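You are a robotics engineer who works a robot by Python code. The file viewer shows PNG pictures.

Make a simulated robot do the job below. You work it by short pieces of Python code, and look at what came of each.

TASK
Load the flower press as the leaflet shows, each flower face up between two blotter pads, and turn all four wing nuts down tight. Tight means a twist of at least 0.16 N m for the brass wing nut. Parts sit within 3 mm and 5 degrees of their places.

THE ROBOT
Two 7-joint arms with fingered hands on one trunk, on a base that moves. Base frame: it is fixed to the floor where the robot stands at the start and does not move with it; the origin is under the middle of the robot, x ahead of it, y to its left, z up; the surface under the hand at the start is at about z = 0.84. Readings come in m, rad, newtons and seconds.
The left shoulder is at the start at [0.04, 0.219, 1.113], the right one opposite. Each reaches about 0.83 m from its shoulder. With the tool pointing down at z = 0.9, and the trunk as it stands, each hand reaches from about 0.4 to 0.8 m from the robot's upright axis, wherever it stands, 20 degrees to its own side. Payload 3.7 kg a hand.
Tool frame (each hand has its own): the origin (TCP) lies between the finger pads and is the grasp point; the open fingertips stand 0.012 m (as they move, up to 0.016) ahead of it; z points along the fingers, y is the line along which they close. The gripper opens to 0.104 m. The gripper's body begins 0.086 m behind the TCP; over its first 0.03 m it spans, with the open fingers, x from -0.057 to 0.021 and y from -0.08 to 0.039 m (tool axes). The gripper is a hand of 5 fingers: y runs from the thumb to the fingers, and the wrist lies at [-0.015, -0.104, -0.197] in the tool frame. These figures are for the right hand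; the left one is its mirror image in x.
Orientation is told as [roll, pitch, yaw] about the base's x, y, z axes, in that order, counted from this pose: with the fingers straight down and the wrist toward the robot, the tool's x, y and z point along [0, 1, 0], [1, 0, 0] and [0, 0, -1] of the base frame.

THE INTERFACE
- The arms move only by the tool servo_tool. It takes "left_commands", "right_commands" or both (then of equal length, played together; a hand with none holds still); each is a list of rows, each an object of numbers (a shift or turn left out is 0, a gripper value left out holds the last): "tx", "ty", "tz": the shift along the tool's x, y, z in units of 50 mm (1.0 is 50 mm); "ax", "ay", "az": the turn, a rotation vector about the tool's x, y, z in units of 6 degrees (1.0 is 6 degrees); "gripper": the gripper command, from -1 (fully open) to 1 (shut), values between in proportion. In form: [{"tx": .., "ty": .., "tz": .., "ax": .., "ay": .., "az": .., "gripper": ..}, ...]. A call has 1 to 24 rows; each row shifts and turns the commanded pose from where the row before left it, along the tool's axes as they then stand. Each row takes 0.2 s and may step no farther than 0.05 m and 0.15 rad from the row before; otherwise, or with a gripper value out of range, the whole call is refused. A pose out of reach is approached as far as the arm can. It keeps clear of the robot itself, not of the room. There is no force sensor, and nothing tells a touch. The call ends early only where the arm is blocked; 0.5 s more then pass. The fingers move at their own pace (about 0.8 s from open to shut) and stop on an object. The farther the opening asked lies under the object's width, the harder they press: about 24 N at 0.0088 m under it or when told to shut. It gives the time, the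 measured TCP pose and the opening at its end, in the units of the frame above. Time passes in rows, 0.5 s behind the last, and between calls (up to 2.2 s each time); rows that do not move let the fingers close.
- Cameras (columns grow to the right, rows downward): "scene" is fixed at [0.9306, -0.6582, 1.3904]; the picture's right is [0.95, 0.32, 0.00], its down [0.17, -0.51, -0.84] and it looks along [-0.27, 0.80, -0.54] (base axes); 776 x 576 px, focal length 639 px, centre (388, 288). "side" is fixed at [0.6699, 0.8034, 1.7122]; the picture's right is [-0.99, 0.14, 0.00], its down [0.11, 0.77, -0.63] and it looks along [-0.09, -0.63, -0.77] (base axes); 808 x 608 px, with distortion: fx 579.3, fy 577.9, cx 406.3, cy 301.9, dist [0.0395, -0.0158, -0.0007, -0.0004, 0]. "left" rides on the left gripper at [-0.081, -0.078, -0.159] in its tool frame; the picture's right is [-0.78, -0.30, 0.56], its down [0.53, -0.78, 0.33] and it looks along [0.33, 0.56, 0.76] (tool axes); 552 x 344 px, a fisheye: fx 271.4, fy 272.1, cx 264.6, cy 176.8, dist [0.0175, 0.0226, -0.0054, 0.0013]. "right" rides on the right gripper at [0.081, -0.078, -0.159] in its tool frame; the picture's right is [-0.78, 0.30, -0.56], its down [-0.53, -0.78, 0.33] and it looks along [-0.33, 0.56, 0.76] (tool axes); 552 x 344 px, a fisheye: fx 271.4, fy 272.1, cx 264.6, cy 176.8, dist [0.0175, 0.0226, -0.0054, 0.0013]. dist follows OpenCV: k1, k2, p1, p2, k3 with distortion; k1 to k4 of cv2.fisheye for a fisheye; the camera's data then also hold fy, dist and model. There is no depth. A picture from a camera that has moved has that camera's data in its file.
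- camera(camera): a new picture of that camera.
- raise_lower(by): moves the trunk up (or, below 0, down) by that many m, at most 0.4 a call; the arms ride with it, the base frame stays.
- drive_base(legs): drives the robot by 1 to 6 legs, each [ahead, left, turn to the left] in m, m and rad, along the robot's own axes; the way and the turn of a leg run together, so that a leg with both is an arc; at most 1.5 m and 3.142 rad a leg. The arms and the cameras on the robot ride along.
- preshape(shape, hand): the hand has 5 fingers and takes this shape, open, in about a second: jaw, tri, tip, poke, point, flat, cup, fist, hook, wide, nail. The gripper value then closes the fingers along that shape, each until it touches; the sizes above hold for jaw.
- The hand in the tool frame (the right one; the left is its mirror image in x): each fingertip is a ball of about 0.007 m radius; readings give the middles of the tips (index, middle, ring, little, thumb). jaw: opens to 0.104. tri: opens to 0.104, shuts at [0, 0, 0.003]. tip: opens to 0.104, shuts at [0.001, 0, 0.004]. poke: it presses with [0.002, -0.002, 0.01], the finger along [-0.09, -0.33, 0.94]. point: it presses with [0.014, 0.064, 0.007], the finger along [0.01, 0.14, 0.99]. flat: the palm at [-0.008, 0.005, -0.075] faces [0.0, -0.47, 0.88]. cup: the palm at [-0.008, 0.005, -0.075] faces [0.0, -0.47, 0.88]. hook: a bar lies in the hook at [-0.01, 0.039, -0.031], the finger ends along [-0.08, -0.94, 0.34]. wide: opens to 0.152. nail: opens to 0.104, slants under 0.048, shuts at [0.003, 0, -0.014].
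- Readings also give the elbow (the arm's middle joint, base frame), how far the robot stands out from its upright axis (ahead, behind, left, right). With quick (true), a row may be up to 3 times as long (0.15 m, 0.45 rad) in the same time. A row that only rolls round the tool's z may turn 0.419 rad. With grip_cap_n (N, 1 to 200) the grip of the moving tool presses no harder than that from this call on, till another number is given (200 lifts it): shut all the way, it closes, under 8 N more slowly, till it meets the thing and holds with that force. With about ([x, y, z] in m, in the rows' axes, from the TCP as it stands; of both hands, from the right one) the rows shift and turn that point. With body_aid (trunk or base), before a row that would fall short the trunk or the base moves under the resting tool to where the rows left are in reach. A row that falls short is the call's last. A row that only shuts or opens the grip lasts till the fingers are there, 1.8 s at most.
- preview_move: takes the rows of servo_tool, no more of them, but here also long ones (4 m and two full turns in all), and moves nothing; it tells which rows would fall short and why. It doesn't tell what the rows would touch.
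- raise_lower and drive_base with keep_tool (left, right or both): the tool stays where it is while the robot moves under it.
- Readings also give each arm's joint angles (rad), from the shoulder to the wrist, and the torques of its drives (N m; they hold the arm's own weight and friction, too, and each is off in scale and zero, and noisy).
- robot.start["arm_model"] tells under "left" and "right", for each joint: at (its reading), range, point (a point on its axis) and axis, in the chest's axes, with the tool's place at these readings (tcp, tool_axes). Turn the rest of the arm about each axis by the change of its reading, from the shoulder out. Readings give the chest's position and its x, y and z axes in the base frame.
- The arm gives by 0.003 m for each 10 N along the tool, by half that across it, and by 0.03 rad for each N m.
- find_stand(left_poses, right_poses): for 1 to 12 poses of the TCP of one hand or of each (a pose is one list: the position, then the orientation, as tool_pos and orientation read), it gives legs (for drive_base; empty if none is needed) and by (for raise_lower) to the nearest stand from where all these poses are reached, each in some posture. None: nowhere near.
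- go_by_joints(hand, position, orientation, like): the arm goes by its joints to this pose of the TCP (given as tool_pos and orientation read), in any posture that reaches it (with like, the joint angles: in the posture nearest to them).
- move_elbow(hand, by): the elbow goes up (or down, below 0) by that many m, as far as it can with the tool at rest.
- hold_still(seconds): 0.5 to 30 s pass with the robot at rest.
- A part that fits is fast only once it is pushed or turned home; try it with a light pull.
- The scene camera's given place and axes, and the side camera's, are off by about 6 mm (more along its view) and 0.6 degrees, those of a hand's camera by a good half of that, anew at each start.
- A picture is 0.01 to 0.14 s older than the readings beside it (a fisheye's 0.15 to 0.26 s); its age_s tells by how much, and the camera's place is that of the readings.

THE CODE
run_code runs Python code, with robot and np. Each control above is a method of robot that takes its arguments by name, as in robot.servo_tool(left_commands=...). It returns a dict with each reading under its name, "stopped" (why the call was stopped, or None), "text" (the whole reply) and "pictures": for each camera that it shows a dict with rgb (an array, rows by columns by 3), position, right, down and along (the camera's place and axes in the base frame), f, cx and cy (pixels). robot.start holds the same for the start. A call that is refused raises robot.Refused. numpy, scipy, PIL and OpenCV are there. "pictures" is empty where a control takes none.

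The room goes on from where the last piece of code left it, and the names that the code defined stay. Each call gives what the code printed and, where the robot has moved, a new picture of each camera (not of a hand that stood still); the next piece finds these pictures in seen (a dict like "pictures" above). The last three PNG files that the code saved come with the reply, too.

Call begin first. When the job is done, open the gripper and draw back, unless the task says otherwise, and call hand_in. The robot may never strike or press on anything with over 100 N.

Request:
begin()

```text
The code runs in /workdir/runs/start0.
t: 0.0
left_tool_pos: [0.5237, 0.1947, 1.088]
left_orientation: [0.0, 0.002, 0.0]
left_opening: 0.1037
left_shape: jaw
left_fingertips: [[-0.0058, 0.0577, 0.0035], [0.0104, 0.0593, 0.0035], [0.0282, 0.0596, 0.0004], [0.0429, 0.0568, -0.0182], [-0.0004, -0.0589, 0.0019]]
left_joint angles: [1.531, 0.702, -0.916, 1.782, 1.096, -1.819, 0.848]
left_joint torques: [13.77, 0.59, 6.4, 0.94, -0.47, 0.59, 0.04]
left_elbow: [0.2931, 0.4118, 1.1167]
right_tool_pos: [0.4583, -0.2144, 1.1306]
right_orientation: [0.001, 0.001, -0.001]
right_opening: 0.1039
right_shape: jaw
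right_fingertips: [[0.006, 0.0575, 0.003], [-0.0112, 0.0587, 0.0041], [-0.0281, 0.0598, 0.0002], [-0.0432, 0.0572, -0.0185], [0.0003, -0.059, 0.0021]]
right_joint angles: [1.6, 0.791, -0.817, 1.941, -1.887, 1.969, -2.218]
right_joint torques: [13.43, -0.21, 4.21, -0.56, -0.45, -0.56, 0.01]
right_elbow: [0.2729, -0.4352, 1.1373]
trunk travel left (down, up): [-0.35, 0.121]
robot x, y, heading: [-0.0029, 0.0005, 0.0]
stands out: [0.6, 0.373, 0.49, 0.513]
chest position: [0.0028, -0.0001, 1.1136]
chest axes: [[1.0, 0.0, -0.0022], [0.0, 1.0, 0.0001], [0.0022, -0.0001, 1.0]]
at 0 s; pictures: scene, right, left, side
```

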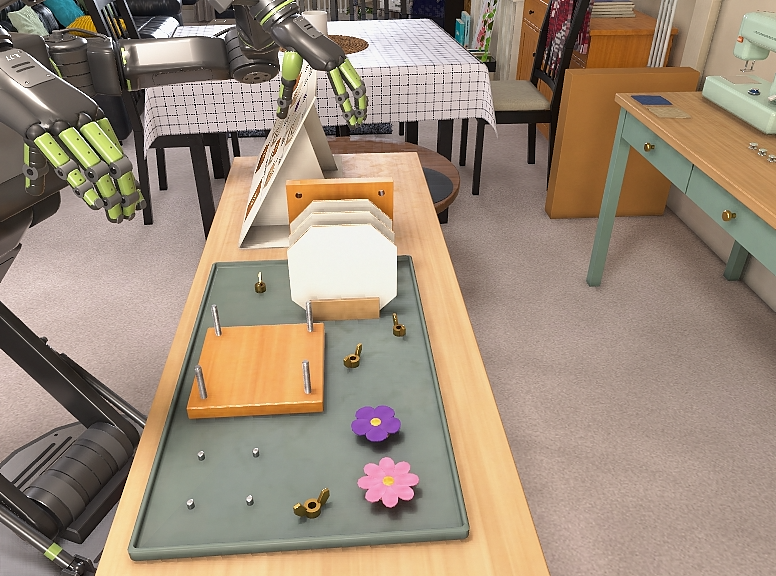

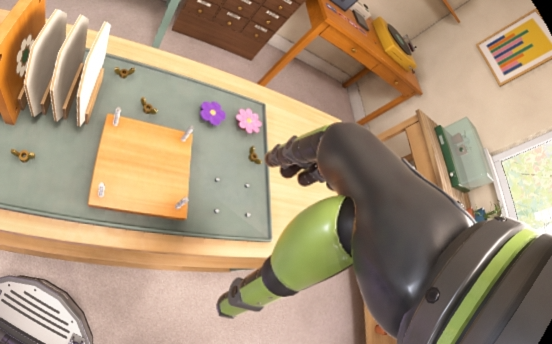

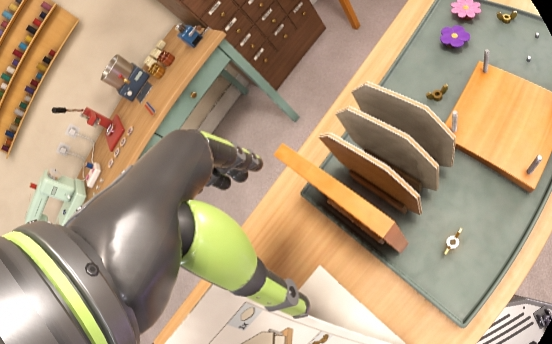

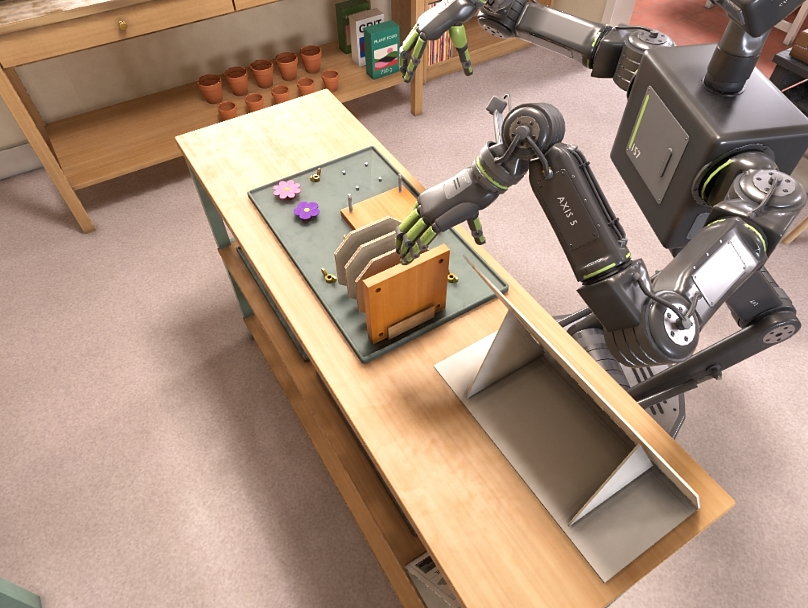

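```python
import numpy as np, cv2, json
from PIL import Image
print(robot.start.keys())
print(robot.start['arm_model'])
for k,v in robot.start['pictures'].items():
    print(k,{a:b for a,b in v.items() if a!='rgb'})
def crop(p,box,s,name):
    im=p['rgb'] if isinstance(p,dict) else p
    x0,y0,x1,y1=box
    c=cv2.resize(np.ascontiguousarray(im[y0:y1,x0:x1]),None,fx=s,fy=s,interpolation=cv2.INTER_CUBIC)
    Image.fromarray(c).save(name)
P0=robot.start['pictures']
crop(P0['scene'],(120,160,490,576),3,'a.png')
crop(P0['side'],(230,130,530,380),4,'b.png')
crop(P0['right'],(0,0,300,260),4,'c.png')
print([m for m in dir(robot) if not m.startswith('_')])
```

```text
dict_keys(['stopped', 'text', 't', 'left_tool_pos', 'left_orientation', 'left_opening', 'left_shape', 'left_fingertips', 'left_joint angles', 'left_joint torques', 'left_elbow', 'right_tool_pos', 'right_orientation', 'right_opening', 'right_shape', 'right_fingertips', 'right_joint angles', 'right_joint torques', 'right_elbow', 'trunk travel left (down, up)', 'robot x, y, heading', 'stands out', 'chest position', 'chest axes', 'pictures', 'arm_model'])
{'left': {'at': [1.53048, 0.70162, -0.9156, 1.78163, 1.09642, -1.81776, 0.8484], 'range': [[-1.15192, 2.96706], [-0.40143, 2.56563], [-2.56563, 2.56563], [0.03491, 2.51327], [-2.86234, 2.86234], [-2.00713, 2.00713], [-3.00197, 3.00197]], 'point': [[0.0376, 0.1508, 0.0007], [0.0376, 0.2193, 0.0006], [0.1102, 0.2807, -0.0021], [0.2904, 0.4119, 0.0032], [0.3416, 0.3539, 0.0596], [0.4139, 0.2091, 0.1756], [0.4471, 0.2091, 0.1318]], 'axis': [[0.0, -1.0, 0.0001], [0.0382, 0.0001, 0.9993], [-0.7632, -0.6455, 0.0292], [0.3628, -0.4654, -0.8073], [-0.3632, 0.7272, -0.5825], [-0.5977, -0.6614, -0.4531], [-0.6043, 0.0002, 0.7968]], 'slides': [False, False, False, False, False, False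, False], 'tcp': [0.5189, 0.194, -0.0213], 'tool_axes': [[-0.0002, 1.0, -0.0003], [1.0, 0.0002, 0.0031], [0.0031, -0.0003, -1.0]]}, 'right': {'at': [1.60099, 0.79133, -0.81664, 1.94098, -1.88583, 1.9696, -2.21849], 'range': [[-1.15192, 2.96706], [-0.40143, 2.56563], [-2.56563, 2.56563], [0.03491, 2.51327], [-2.86234, 2.86234], [-2.00713, 2.00713], [-3.00197, 3.00197]], 'point': [[0.0376, -0.1505, 0.0007], [0.0376, -0.219, 0.0007], [0.1045, -0.2867, 0.0029], [0.2704, -0.4344, 0.022], [0.3066, -0.3751, 0.0879], [0.3481, -0.2287, 0.2164], [0.3813, -0.2287, 0.1726]], 'axis': [[0.0, -1.0, 0.0001], [0.0323, -0.0001, -0.9995], [0.7026, -0.7113, 0.0228], [-0.5103, -0.4812, 0.7128], [0.2083, 0.735, 0.6453], [-0.6352, 0.6033, -0.4822], [0.6045, -0.0002, -0.7966]], 'slides': [False, False, False, False, False, False, False], 'tcp': [0.4532, -0.2138, 0.0195], 'tool_axes': [[0.0, 1.0, -0.0002], [1.0, 0.0, 0.0034], [0.0034, -0.0002, -1.0]]}}
scene {'position': array([ 0.9306, -0.6582,  1.3904]), 'right': array([0.948 , 0.3184, 0.    ]), 'down': array([ 0.1708, -0.5087, -0.8439]), 'along': array([-0.2686,  0.7999, -0.5366]), 'f': 638.9, 'cx': 388.0, 'cy': 288.0, 'age_s': 0.095}
right {'position': array([ 0.3797, -0.1325,  1.2885]), 'right': array([ 0.2962, -0.7761,  0.5567]), 'down': array([-0.7781, -0.5342, -0.3306]), 'along': array([ 0.554 , -0.3352, -0.7621]), 'f': 271.4, 'cx': 264.6, 'cy': 176.8, 'fy': 272.1, 'dist': array([ 0.0175,  0.0226, -0.0054,  0.0013]), 'model': 'fisheye', 'age_s': 0.175}
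left {'position': array([0.4458, 0.1114, 1.2473]), 'right': array([-0.298 , -0.7754, -0.5567]), 'down': array([-0.7763,  0.5362, -0.3313]), 'along': array([ 0.5555,  0.3334, -0.7618]), 'f': 271.4, 'cx': 264.6, 'cy': 176.8, 'fy': 272.1, 'dist': array([ 0.0175,  0.0226, -0.0054,  0.0013]), 'model': 'fisheye', 'age_s': 0.172}
side {'position': array([0.6699, 0.8034, 1.7122]), 'right': array([-0.9898,  0.1427,  0.    ]), 'down': array([ 0.1104,  0.7659, -0.6334]), 'along': array([-0.0904, -0.6269, -0.7738]), 'f': 579.3, 'cx': 406.3, 'cy': 301.9, 'fy': 577.9, 'dist': array([ 0.0395, -0.0158, -0.0007, -0.0004,  0.    ]), 'model': 'radial', 'age_s': 0.11}
['Refused', 'start']
at 0 s; pictures: a.png, b.png, c.png
```

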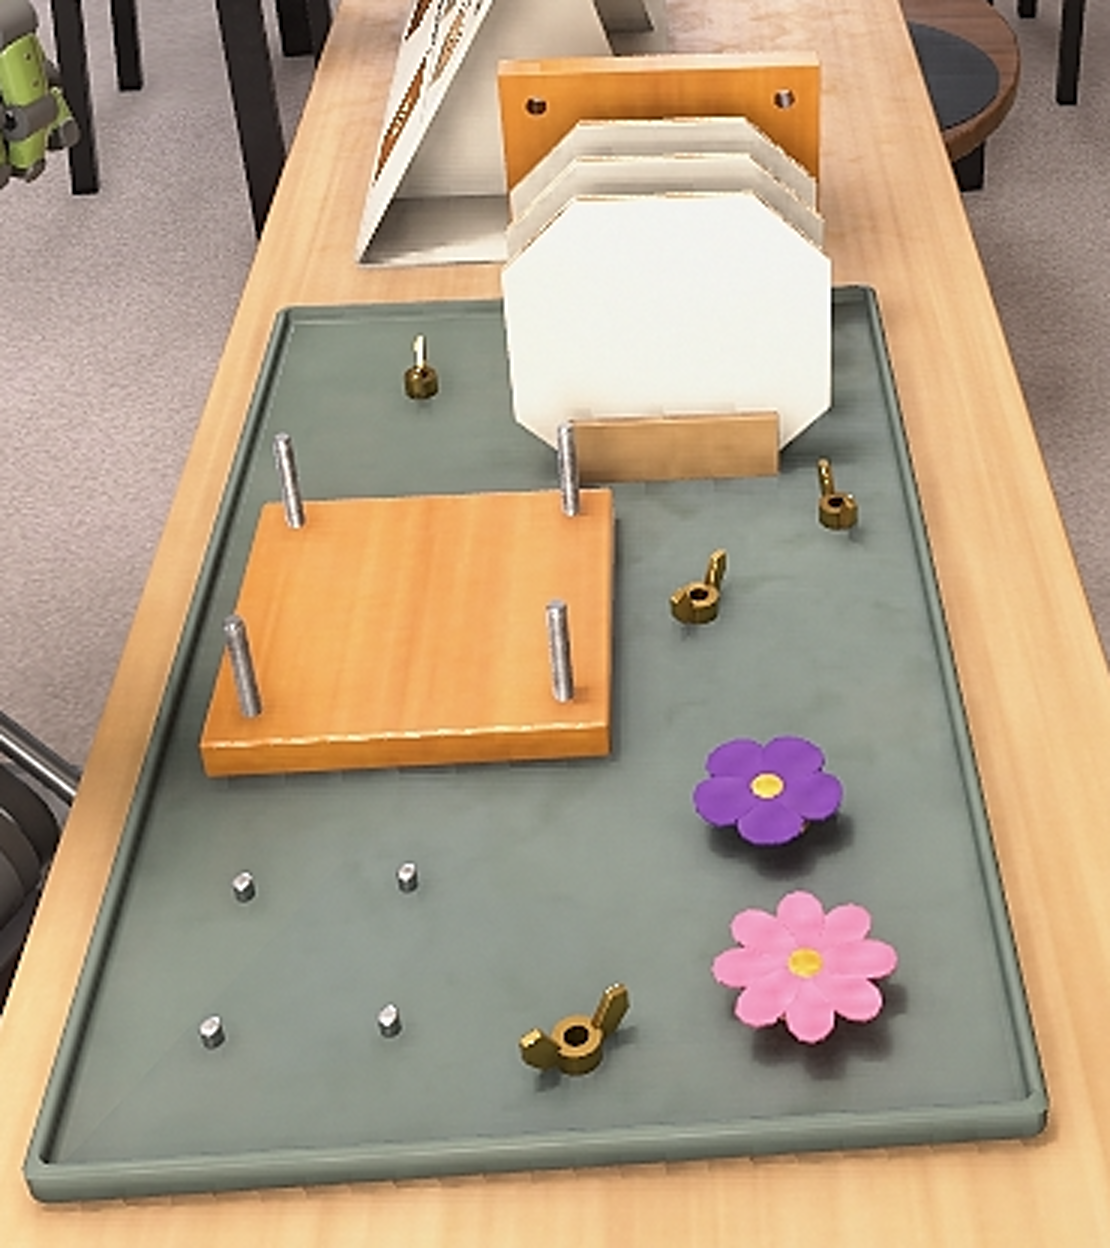

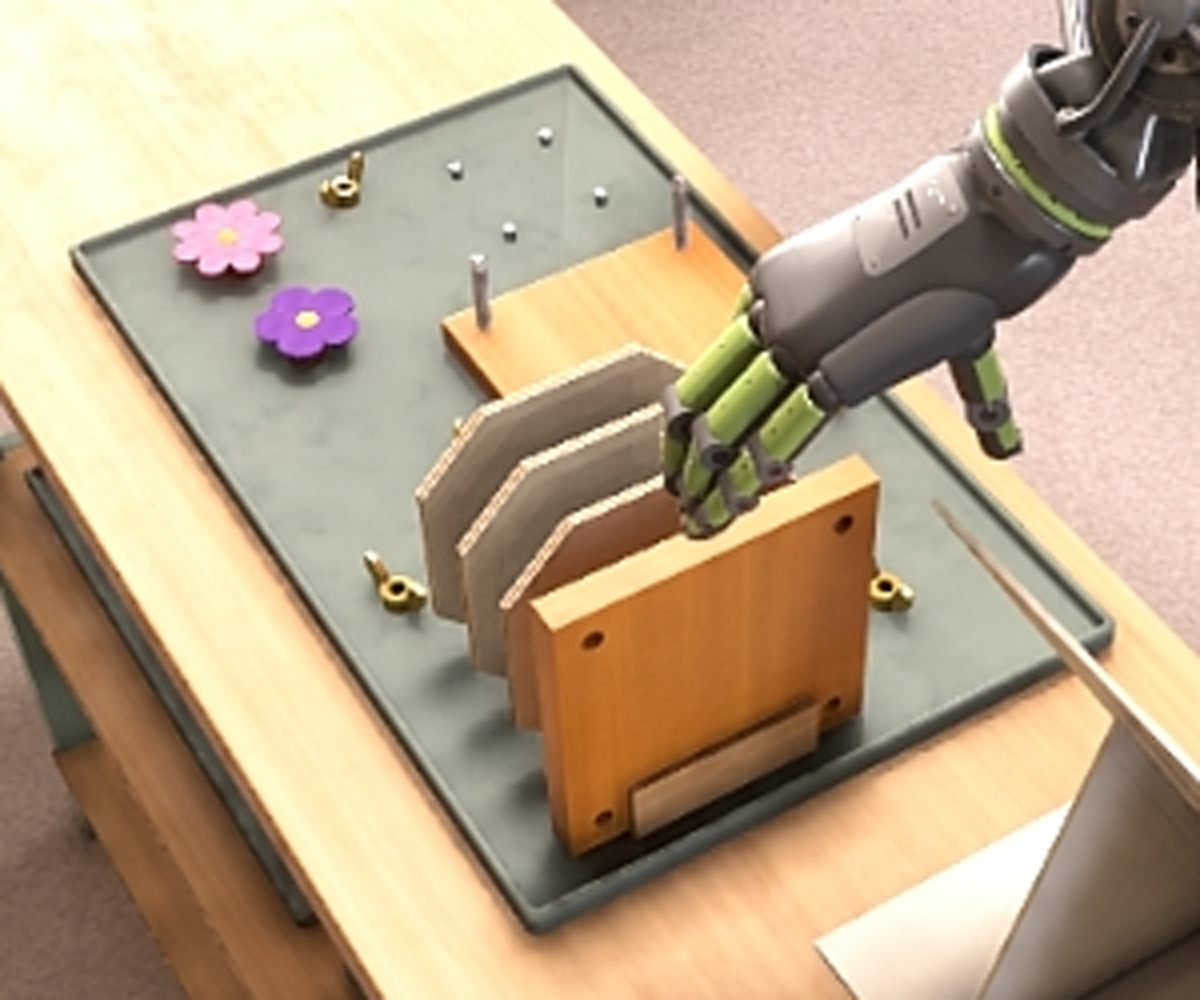

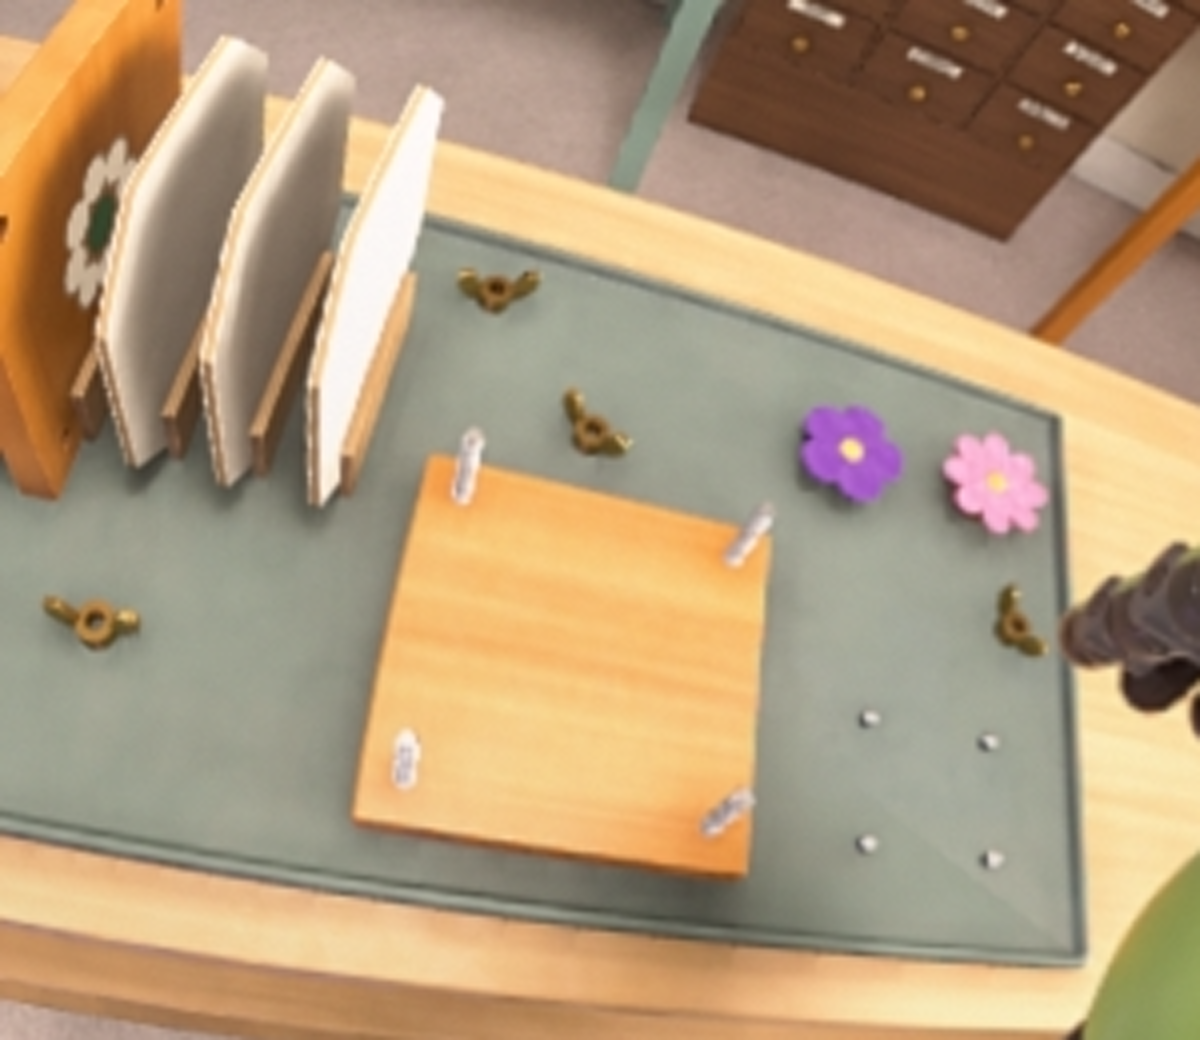

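```python
from scipy.spatial.transform import Rotation as Rot
np.set_printoptions(precision=4,suppress=True,linewidth=160)
R0=np.array([[0,1,0],[1,0,0],[0,0,-1.]]).T
def o2R(o): return Rot.from_euler('xyz',o).as_matrix()@R0
def R2o(R): return Rot.from_matrix(R@R0.T).as_euler('xyz')
def camK(c):
    return np.array([[c['f'],0,c['cx']],[0,c.get('fy',c['f']),c['cy']],[0,0,1.]])
def camR(c):
    M=np.array([c['right'],c['down'],c['along']]).T
    u,s,vt=np.linalg.svd(M); return u@vt
def ray(c,uv):
    uv=np.array(uv,float).reshape(1,1,2); K=camK(c)
    m=c.get('model')
    if m=='fisheye': n=cv2.fisheye.undistortPoints(uv,K,np.array(c['dist'],float))[0,0]
    elif m=='radial': n=cv2.undistortPoints(uv,K,np.array(c['dist'],float))[0,0]
    else: n=np.array([(uv[0,0,0]-K[0,2])/K[0,0],(uv[0,0,1]-K[1,2])/K[1,1]])
    d=camR(c)@np.array([n[0],n[1],1.]); return np.array(c['position'],float),d/np.linalg.norm(d)
def proj(c,P):
    P=np.array(P,float).reshape(-1,3); Q=(P-c['position'])@camR(c); K=camK(c); m=c.get('model')
    if m=='fisheye':
        r=np.hypot(Q[:,0],Q[:,1]); th=np.arctan2(r,Q[:,2]); k=c['dist']
        td=th*(1+k[0]*th**2+k[1]*th**4+k[2]*th**6+k[3]*th**8); s=td/np.maximum(r,1e-12)
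        return np.stack([K[0,0]*Q[:,0]*s+K[0,2],K[1,1]*Q[:,1]*s+K[1,2]],1)
    d=np.array(c['dist'],float) if m=='radial' else np.zeros(5)
    return cv2.projectPoints(Q.reshape(-1,1,3),np.zeros(3),np.zeros(3),K,d)[0].reshape(-1,2)
def onz(c,uv,z):
    o,d=ray(c,uv); return o+d*(z-o[2])/d[2]
def tri(obs):
    A=np.zeros((3,3));b=np.zeros(3);rs=[ray(c,uv) for c,uv in obs]
    for o,d in rs:
        M=np.eye(3)-np.outer(d,d);A+=M;b+=M@o
    P=np.linalg.solve(A,b)
    return P,np.array([np.linalg.norm(np.cross(P-o,d)) for o,d in rs])
S,D,Rr,L=P0['scene'],P0['side'],P0['right'],P0['left']
fa=lambda x,y:(120+(x+.5)/3-.5,160+(y+.5)/3-.5)
fb=lambda x,y:(230+(x+.5)/4-.5,130+(y+.5)/4-.5)
fc=lambda x,y:((x+.5)/4-.5,(y+.5)/4-.5)
pts={'purple':[(S,fa(767,785)),(D,fb(307,319)),(Rr,fc(851,450))],
'pink':[(S,fa(805,962)),(D,fb(227,236)),(Rr,fc(996,482))],
'nutA':[(S,fa(577,1037)),(D,fb(343,187)),(Rr,fc(1016,624))],
'nutB':[(S,fa(699,595)),(Rr,fc(592,428))],
'nutC':[(S,fa(836,502)),(D,fb(398,589)),(Rr,fc(496,288))],
'nutD':[(S,fa(421,373)),(D,fb(886,585)),(Rr,fc(96,621))],
'boltFR top':[(S,fa(556,604)),(D,fb(478,258)),(Rr,fc(767,512))],
'boltNR top':[(S,fa(233,620)),(D,fb(680,178)),(Rr,fc(746,798))],
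'boltFL top':[(S,fa(566,425)),(Rr,fc(474,435))],
'boltNL top':[(S,fa(281,437)),(Rr,fc(406,738))],
'base FR':[(S,fa(609,724)),(D,fb(442,322)),(Rr,fc(772,535))],
'base NR':[(S,fa(201,743)),(Rr,fc(747,874))],
'base NL':[(S,fa(262,505)),(Rr,fc(354,819))],
'base FL':[(S,fa(611,490)),(Rr,fc(429,456))],
'pin1':[(S,fa(243,880)),(D,fb(600,194)),(Rr,fc(868,843))],
'pin2':[(S,fa(407,870)),(D,fb(509,230)),(Rr,fc(870,717))],
'pin3':[(S,fa(210,1024)),(D,fb(545,134)),(Rr,fc(992,858))],
'pin4':[(S,fa(388,1013)),(D,fb(455,167)),(Rr,fc(989,741))],
'lid top near +y':[(S,fa(500,61)),(D,fb(879,478))],
'lid top far +y':[(S,fa(818,52)),(D,fb(552,630))],
'pad1 top near':[(S,fa(577,196)),(D,fb(640,345))],
'pad1 top far':[(S,fa(753,192)),(D,fb(478,405))],
'leaflet bottom':[(S,(239,247)),(D,(0,0))],
}
for k,v in pts.items(): print(k,*tri(v))
print(onz(S,(239,247),.84), onz(D,(435,366),.84), onz(D,(605,581),.84), onz(D,(699,510),.84))
print(tri([(S,(305,66)),(D,(464,255))]))
```

```text
purple [ 0.7461 -0.1596  0.8716] [0.002  0.0029 0.0039]
pink [ 0.7873 -0.2348  0.8715] [0.0013 0.0029 0.0035]
nutA [ 0.7224 -0.2812  0.862 ] [0.0011 0.0028 0.0032]
nutB [ 0.6745 -0.0483  0.8593] [0.0028 0.0028]
nutC [0.7104 0.0334 0.8624] [0.0033 0.0025 0.0045]
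nutD [0.4735 0.0664 0.8654] [0.0059 0.0019 0.0065]
boltFR top [ 0.6519 -0.1401  0.9192] [0.0032 0.0029 0.0049]
boltNR top [ 0.539  -0.1892  0.9205] [0.0034 0.0028 0.0049]
boltFL top [ 0.6024 -0.0233  0.917 ] [0.004 0.004]
boltNL top [ 0.4882 -0.073   0.9187] [0.0038 0.0038]
base FR [ 0.6753 -0.1486  0.8717] [0.003  0.0017 0.0036]
base NR [ 0.5284 -0.2097  0.8719] [0.0038 0.0038]
base NL [ 0.4649 -0.0655  0.8712] [0.0044 0.0044]
base FL [0.6107 0.0003 0.8673] [0.0042 0.0042]
pin1 [ 0.5761 -0.2567  0.8606] [0.0029 0.0032 0.0049]
pin2 [ 0.6308 -0.2328  0.8601] [0.0025 0.003  0.0045]
pin3 [ 0.6017 -0.3158  0.8606] [0.0021 0.0033 0.0044]
pin4 [ 0.6563 -0.2924  0.8601] [0.0022 0.0037 0.0047]
lid top near +y [0.5022 0.1371 1.0158] [0.0016 0.0016]
lid top far +y [0.647  0.2003 1.0147] [0.0022 0.0022]
pad1 top near [0.5905 0.031  1.0062] [0.0021 0.0021]
pad1 top far [0.6644 0.0586 1.0063] [0.0011 0.0011]
leaflet bottom [ 1.0338 -0.4398  1.2828] [0.2096 0.2096]
[0.3594 0.2069 0.84  ] [0.5385 0.2506 0.84  ] [0.3672 0.6314 0.84  ] [0.1938 0.5566 0.84  ]
(array([0.5004, 0.2628, 1.1447]), array([0.0146, 0.0146]))
at 0 s; pictures: none, as the robot has not moved
```

```python
th=np.radians(22.8); U=np.array([np.cos(th),np.sin(th),0]); V=np.array([-np.sin(th),np.cos(th),0]); Z=np.array([0,0,1.])
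def onplane(c,uv,p,n):
    o,d=ray(c,uv); return o+d*np.dot(np.array(p)-o,n)/np.dot(d,n)
a=onz(D,(435,366),.84); b=onz(D,(605,581),.84)
print(onplane(D,(464,255),a,V), onplane(D,(697,497),b,V))
print(onplane(S,(305,66),a,V))
for uv in [(326,89),(175,137),(735,503)]: print(onz(D,uv,.84))
for uv in [(130,552),(467,532),(411,256),(212,263)]: print(onz(S,uv,.85))
crop(P0['scene'],(200,20,420,270),4,'a.png')
crop(P0['left'],(150,220,450,344),4,'b.png')
```

```text
[0.5035 0.2359 1.1047] [0.3272 0.6145 1.0923]
[0.5    0.2345 1.1581]
[ 0.6787 -0.6882  0.84  ]
[ 1.0657 -0.516   0.84  ]
[0.136  0.5538 0.84  ]
[ 0.576  -0.3767  0.85  ]
[ 0.8764 -0.2523  0.85  ]
[0.6649 0.2567 0.85  ]
[0.3549 0.1275 0.85  ]
at 0 s; pictures: a.png, b.png
```

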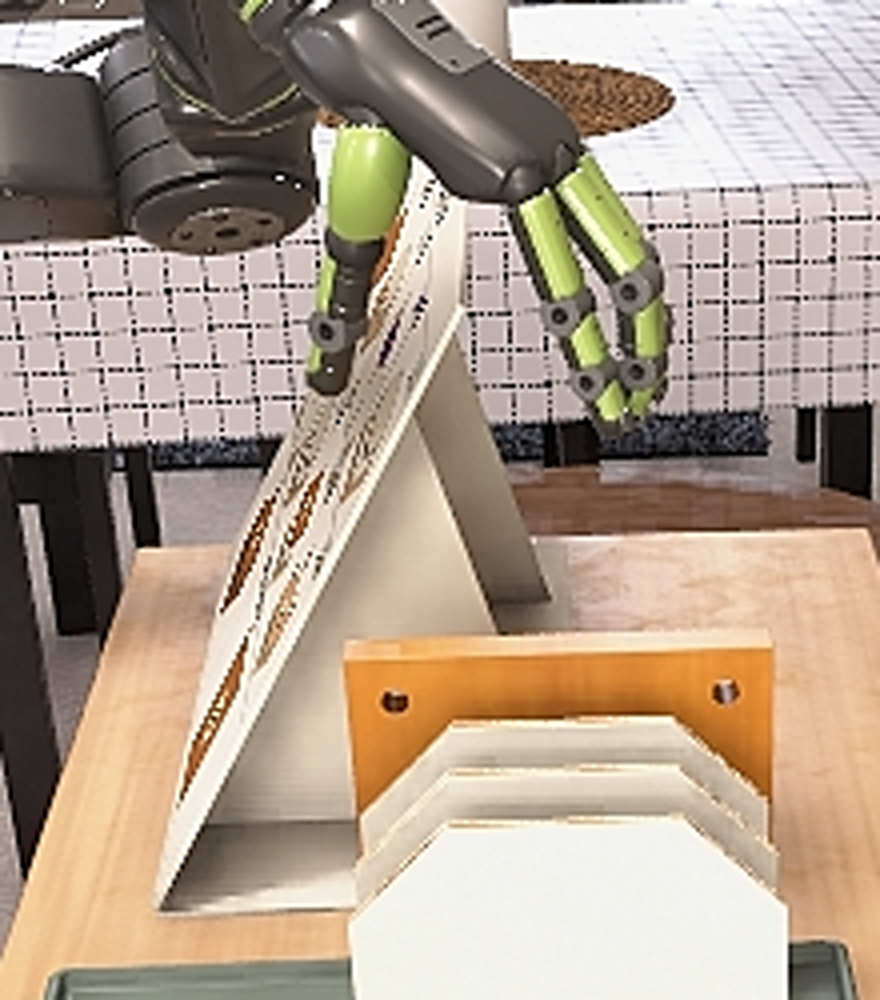

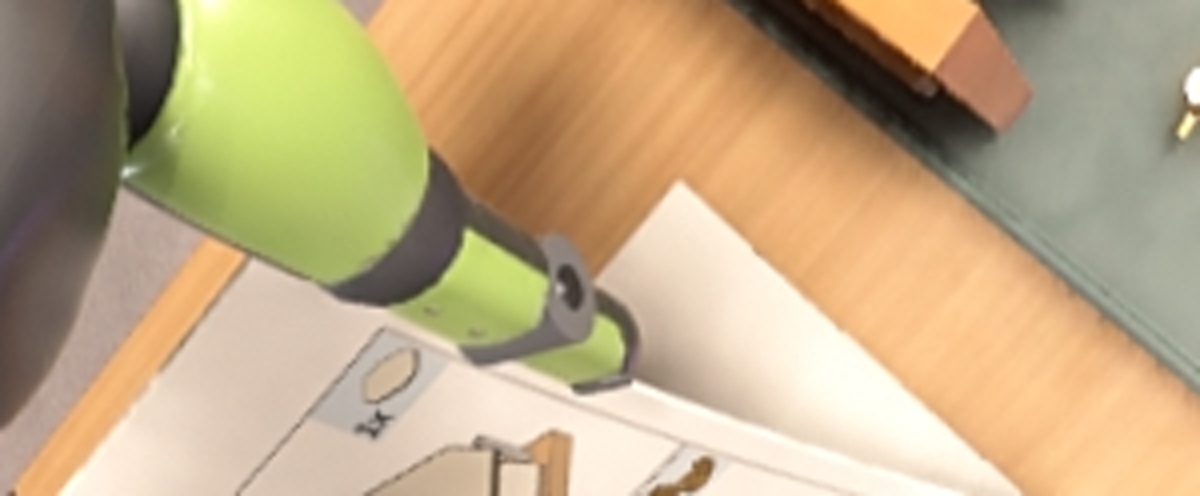

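```python
print(tri([(S,(314.8,97)),(D,(464,255))]))
for uv in [(807,100),(807,200),(807,300),(807,400),(807,500),(807,600),(790,235),(685,420),(780,90)]: print(uv,onz(D,uv,0))
for uv in [(0,300),(0,400),(140,430),(0,200)]: print(uv,onz(S,uv,0))
crop(P0['side'],(560,0,808,460),2.5,'a.png')

ST=dict(robot.start)
def upd(r):
    global ST
    for k,v in r.items():
        if k not in('pictures',): ST[k]=v
    return r
def pose(h): return np.array(ST[h+'_tool_pos'],float),o2R(ST[h+'_orientation'])
def status():
    for h in('left','right'):
        print(h,np.array(ST[h+'_tool_pos']),np.degrees(ST[h+'_orientation']).round(1),'op',ST[h+'_opening'],ST[h+'_shape'],'q',np.array(ST[h+'_joint angles']),'elb',np.array(ST[h+'_elbow']))
    print('base',ST['robot x, y, heading'],'chest',ST['chest position'],'t',ST['t'],'stopped',ST.get('stopped'))
status()
```

```text
(array([0.5071, 0.2433, 1.1112]), array([0.0018, 0.0018]))
(807, 100) [-1.7951 -1.6347  0.    ]
(807, 200) [-1.3516 -0.9047  0.    ]
(807, 300) [-1.0286 -0.3762  0.    ]
(807, 400) [-0.7829  0.0226  0.    ]
(807, 500) [-0.5901  0.3332 -0.    ]
(807, 600) [-0.4352  0.5815  0.    ]
(790, 235) [-1.1594 -0.7117  0.    ]
(685, 420) [-0.3551  0.0376 -0.    ]
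(780, 90) [-1.7104 -1.7459  0.    ]
(0, 300) [-1.1864  0.8445  0.    ]
(0, 400) [-0.7236  0.3928  0.    ]
(140, 430) [-0.2188  0.4234  0.    ]
(0, 200) [-1.9399  1.5799  0.    ]
left [0.5237 0.1947 1.088 ] [0.  0.1 0. ] op 0.1037 jaw q [ 1.531  0.702 -0.916  1.782  1.096 -1.819  0.848] elb [0.2931 0.4118 1.1167]
right [ 0.4583 -0.2144  1.1306] [ 0.1  0.1 -0.1] op 0.1039 jaw q [ 1.6    0.791 -0.817  1.941 -1.887  1.969 -2.218] elb [ 0.2729 -0.4352  1.1373]
base [-0.0029, 0.0005, 0.0] chest [0.0028, -0.0001, 1.1136] t 0.0 stopped None
at 0 s; pictures: a.png
```

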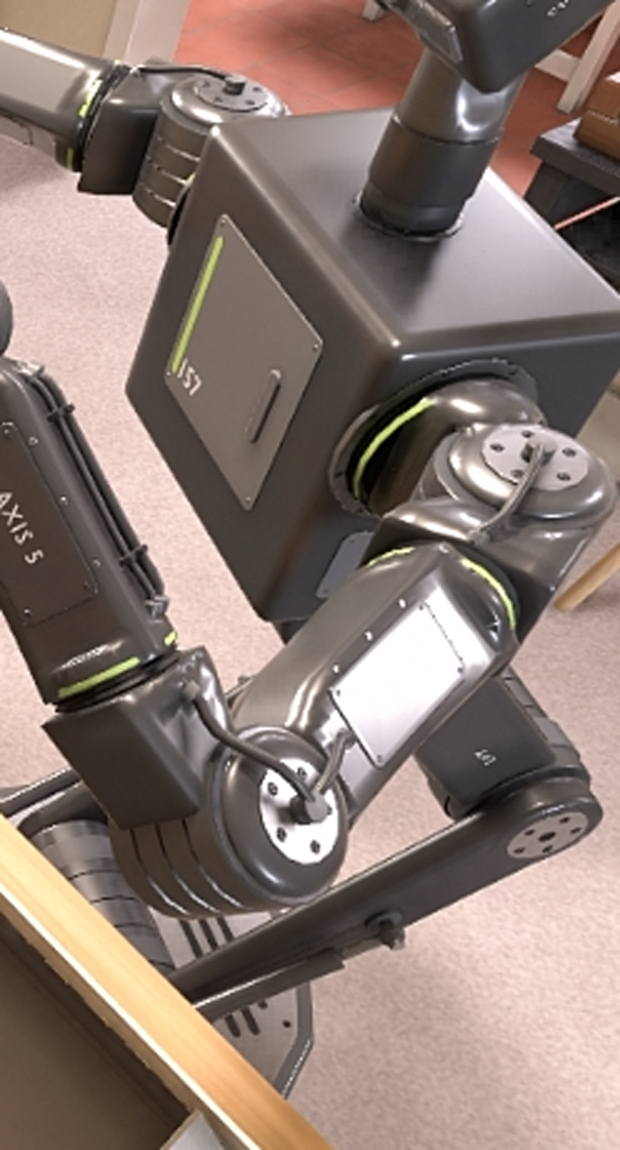

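```python
r=upd(robot.raise_lower(by=0.10)); status()
r=upd(robot.drive_base(legs=[[-0.30,0,0]])); status()
print(r['text'])
```

```text
left [0.5255 0.1944 1.1864] [0.  0.2 0. ] op 0.1037 jaw q [ 1.527  0.705 -0.918  1.787  1.096 -1.815  0.852] elb [0.2907 0.4127 1.2149]
right [ 0.4578 -0.214   1.2285] [ 0.1  0.1 -0.1] op 0.1039 jaw q [ 1.593  0.791 -0.812  1.946 -1.888  1.972 -2.217] elb [ 0.2715 -0.434   1.2327]
base [-0.0029, 0.0005, 0.0] chest [0.0036, -0.0004, 1.2132] t 1.8 stopped None
left [0.222  0.196  1.1894] [-0.1 -0.1  0.2] op 0.1037 jaw q [ 1.531  0.705 -0.916  1.787  1.098 -1.817  0.852] elb [-0.0112  0.4147  1.2151]
right [ 0.1573 -0.2139  1.2319] [ 0.  -0.1  0.3] op 0.1039 jaw q [ 1.597  0.792 -0.81   1.946 -1.887  1.974 -2.217] elb [-0.0268 -0.4365  1.2336]
base [-0.3001, -0.0023, 0.003] chest [-0.2988, -0.0011, 1.214] t 4.3 stopped None
t: 4.3
left_tool_pos: [0.222, 0.196, 1.1894]
left_orientation: [-0.002, -0.001, 0.004]
left_opening: 0.1037
left_shape: jaw
left_fingertips: [[-0.0058, 0.0577, 0.0035], [0.0104, 0.0593, 0.0035], [0.0282, 0.0596, 0.0004], [0.0429, 0.0568, -0.0182], [-0.0004, -0.0589, 0.0019]]
left_joint angles: [1.531, 0.705, -0.916, 1.787, 1.098, -1.817, 0.852]
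left_joint torques: [13.69, 0.07, 6.21, 0.9, -0.62, 0.68, 0.0]
left_elbow: [-0.0112, 0.4147, 1.2151]
right_tool_pos: [0.1573, -0.2139, 1.2319]
right_orientation: [0.0, -0.001, 0.006]
right_opening: 0.1039
right_shape: jaw
right_fingertips: [[0.006, 0.0575, 0.003], [-0.0112, 0.0587, 0.0041], [-0.0281, 0.0598, 0.0002], [-0.0432, 0.0572, -0.0185], [0.0003, -0.059, 0.0021]]
right_joint angles: [1.597, 0.792, -0.81, 1.946, -1.887, 1.974, -2.217]
right_joint torques: [13.0, -1.05, 4.02, -0.46, -0.47, -0.68, -0.03]
right_elbow: [-0.0268, -0.4365, 1.2336]
trunk travel left (down, up): [-0.451, 0.021]
robot x, y, heading: [-0.3001, -0.0023, 0.003]
stands out: [0.598, 0.306, 0.491, 0.513]
chest position: [-0.2988, -0.0011, 1.214]
chest axes: [[1.0, 0.0047, -0.0014], [-0.0047, 1.0, 0.0001], [0.0014, -0.0001, 1.0]]
at 4 s; pictures: scene, right, left, side
```

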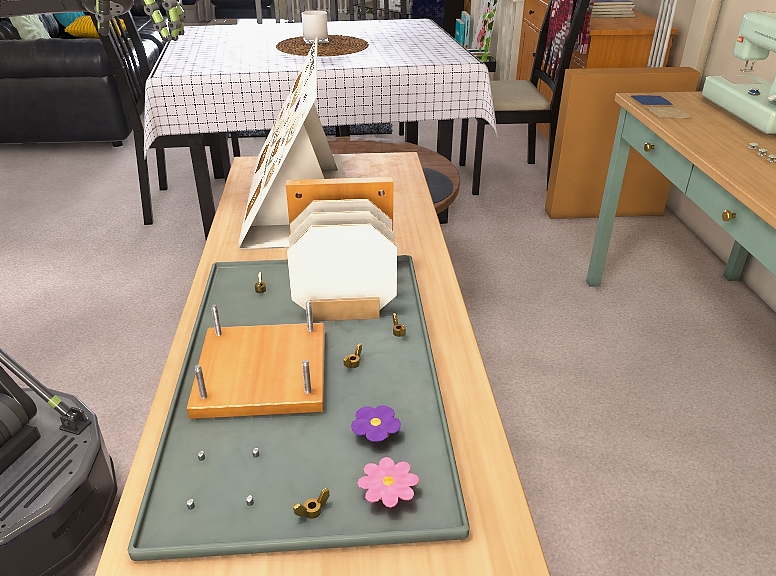

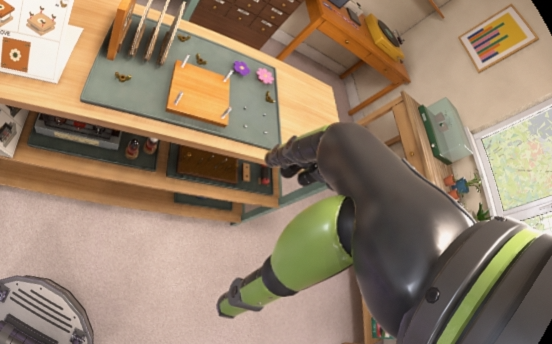

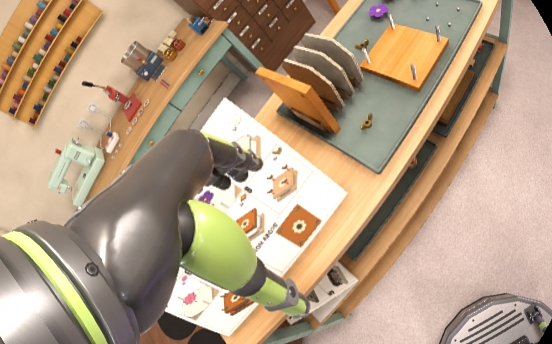

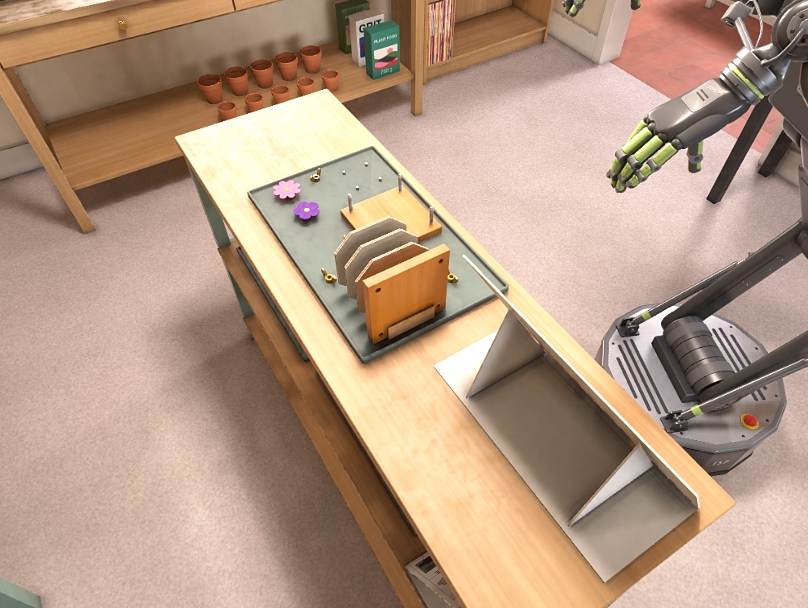

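```python
CMD={}   # commanded pose that I track
def sync(h=None):
    for k in ([h] if h else ['left','right']): CMD[k]=pose(k)
sync()
def mkrows(p0,Ra,p1,Rb,step=0.03,astep=0.12,grip=None,nmin=1):
    rv=Rot.from_matrix(Ra.T@Rb).as_rotvec()
    n=int(max(nmin,np.ceil(np.linalg.norm(p1-p0)/step-1e-9),np.ceil(np.linalg.norm(rv)/astep-1e-9)))
    rows=[];R=Ra.copy()
    for i in range(n):
        t=R.T@(p1-p0)/n/0.05; a=rv/n/np.radians(6)
        row=dict(tx=float(t[0]),ty=float(t[1]),tz=float(t[2]),ax=float(a[0]),ay=float(a[1]),az=float(a[2]))
        if grip is not None: row['gripper']=float(grip)
        rows.append(row); R=R@Rot.from_rotvec(rv/n).as_matrix()
    return rows
def pathrows(h,wps,step=0.03,astep=0.12,grip=None,start=None):
    p,R=start if start else CMD[h]; rows=[]
    for w in wps:
        p1=np.array(w[0],float) if w[0] is not None else p; R1=w[1] if w[1] is not None else R
        rows+=mkrows(p,R,p1,R1,step,astep,grip); p,R=p1,R1
    return rows,p,R
LAST=None
def play(h,rows,**kw):
    global LAST
    for i in range(0,len(rows),24):
        LAST=r=upd(robot.servo_tool(**{h+'_commands':rows[i:i+24]},**kw))
        if r['stopped']:
            print('STOPPED',r['stopped']); sync(h); return False
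    return True
def path(h,wps,step=0.03,astep=0.12,grip=None,v=True,**kw):
    rows,p,R=pathrows(h,wps,step,astep,grip)
    ok=play(h,rows,**kw)
    if ok: CMD[h]=(p,R)
    pm,Rm=pose(h)
    if v: print(h,'at',pm,'err mm',((pm-p)*1e3).round(1),'deg',np.degrees(Rot.from_matrix(Rm@R.T).as_rotvec()).round(2),'op',ST[h+'_opening'])
    return ok
def move(h,p=None,R=None,**kw): return path(h,[(p,R)],**kw)
def prev(h,wps):
    rows,p,R=pathrows(h,wps,step=0.3,astep=0.7)
    r=robot.preview_move(**{h+'_commands':rows}); print(r['text']); return r
CAMT={}
for h in('left','right'):
    c=P0[h]; p=np.array(robot.start[h+'_tool_pos']); R=o2R(robot.start[h+'_orientation'])
    CAMT[h]=(R.T@(c['position']-p),R.T@camR(c)); print(CAMT[h])
def camat(h,p,R):
    c=dict(P0[h]); c.pop('rgb'); c['position']=p+R@CAMT[h][0]; M=R@CAMT[h][1]; c['right'],c['down'],c['along']=M.T; return c
LF=np.array([[0.36,0.207,0.84],[0.194,0.557,0.84],[0.327,0.614,1.10],[0.507,0.243,1.11]])
print(proj(seen['left'],LF))
from scipy.optimize import least_squares
tgt=np.array([[520,40],[480,325],[320,290],[330,20]])
def res(x):
    c=camat('left',x[:3],o2R(x[3:])); 
    return np.r_[(proj(c,LF)-tgt).ravel()/10]
s=least_squares(res,[0.2,0.3,1.1,0,0,0.5]); print(s.x,proj(camat('left',s.x[:3],o2R(s.x[3:])),LF),camat('left',s.x[:3],o2R(s.x[3:]))['position'])
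```

```text
(array([-0.0833, -0.0782, -0.1591]), array([[-0.7754,  0.5362,  0.3334],
       [-0.2969, -0.7756,  0.557 ],
       [ 0.5573,  0.3329,  0.7607]]))
(array([ 0.082 , -0.0788, -0.1577]), array([[-0.7752, -0.5353, -0.3354],
       [ 0.2965, -0.7772,  0.5551],
       [-0.5578,  0.3309,  0.7612]]))
[[336.1578 200.981 ]
 [230.9262 333.1769]
 [110.1514 279.8939]
 [218.6096  93.1144]]
[ 0.1972  0.381   1.1792  0.924  -0.3635 -0.3885] [[527.4025  47.1825]
 [491.245  320.6129]
 [310.5087 281.2588]
 [322.127   26.1832]] [0.0527 0.2487 1.1789]
at 4 s; pictures: none, as the robot has not moved
```

```python
pl,Rl=np.array([0.2,0.385,1.185]),o2R([0.924,-0.3635,-0.3885])
prev('left',[(pl,Rl)])
```

```text
every row is in reach
left fingertips at the last pose, as now bent (base frame): [[0.251, 0.362, 1.2], [0.252, 0.374, 1.213], [0.251, 0.382, 1.228], [0.238, 0.381, 1.249], [0.149, 0.407, 1.164]]
at 4 s; pictures: scene, side
```

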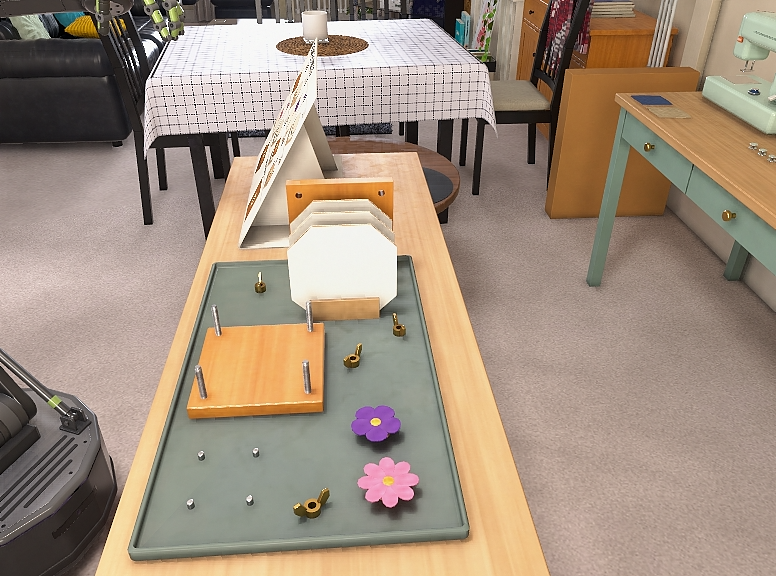

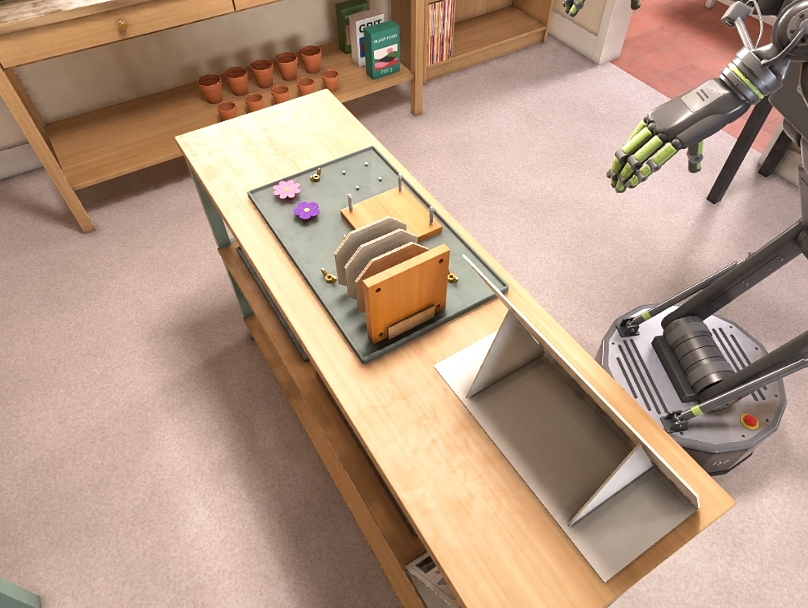

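```python
move('left',pl,Rl); status()
def cam(n):
    r=robot.camera(camera=n); return r['pictures'][n]
def rect(c,o,ex,ey,w,h,s,name=None):
    # plane picture: origin o, axes ex (right), ey (down), size w,h in m, s px per m
    xs,ys=np.meshgrid(np.arange(int(w*s))/s,np.arange(int(h*s))/s)
    P=np.array(o)+xs[...,None]*ex+ys[...,None]*ey
    uv=proj(c,P.reshape(-1,3)).reshape(xs.shape+(2,)).astype(np.float32)
    im=cv2.remap(np.ascontiguousarray(c['rgb']),uv[...,0],uv[...,1],cv2.INTER_CUBIC)
    if name: Image.fromarray(im).save(name)
    return im
c=cam('left')
ex=LF[3]-LF[2]; ex[2]=0; ex/=np.linalg.norm(ex); ey=LF[0]-LF[3]; ey-=ex*(ey@ex); ey/=np.linalg.norm(ey)
rect(c,LF[2]-0.02*ex-0.02*ey,ex,ey,0.46,0.35,3000,'a.png');
```

```text
left at [0.1992 0.3867 1.1861] err mm [-0.8  1.7  1.1] deg [0.04 0.39 0.1 ] op 0.1035
left [0.1992 0.3867 1.1861] [ 52.8 -20.5 -22.1] op 0.1035 jaw q [ 1.333  1.333 -1.07   2.299  0.445 -1.367  0.391] elb [-0.1702  0.522   1.1998]
right [ 0.1579 -0.2116  1.2304] [0.  0.1 0.3] op 0.1039 jaw q [ 1.597  0.791 -0.812  1.943 -1.888  1.972 -2.22 ] elb [-0.0221 -0.4338  1.2326]
base [-0.3, -0.0023, 0.003] chest [-0.297, -0.0009, 1.2138] t 7.2 stopped None
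at 7 s; pictures: scene, left, side, a.png
```

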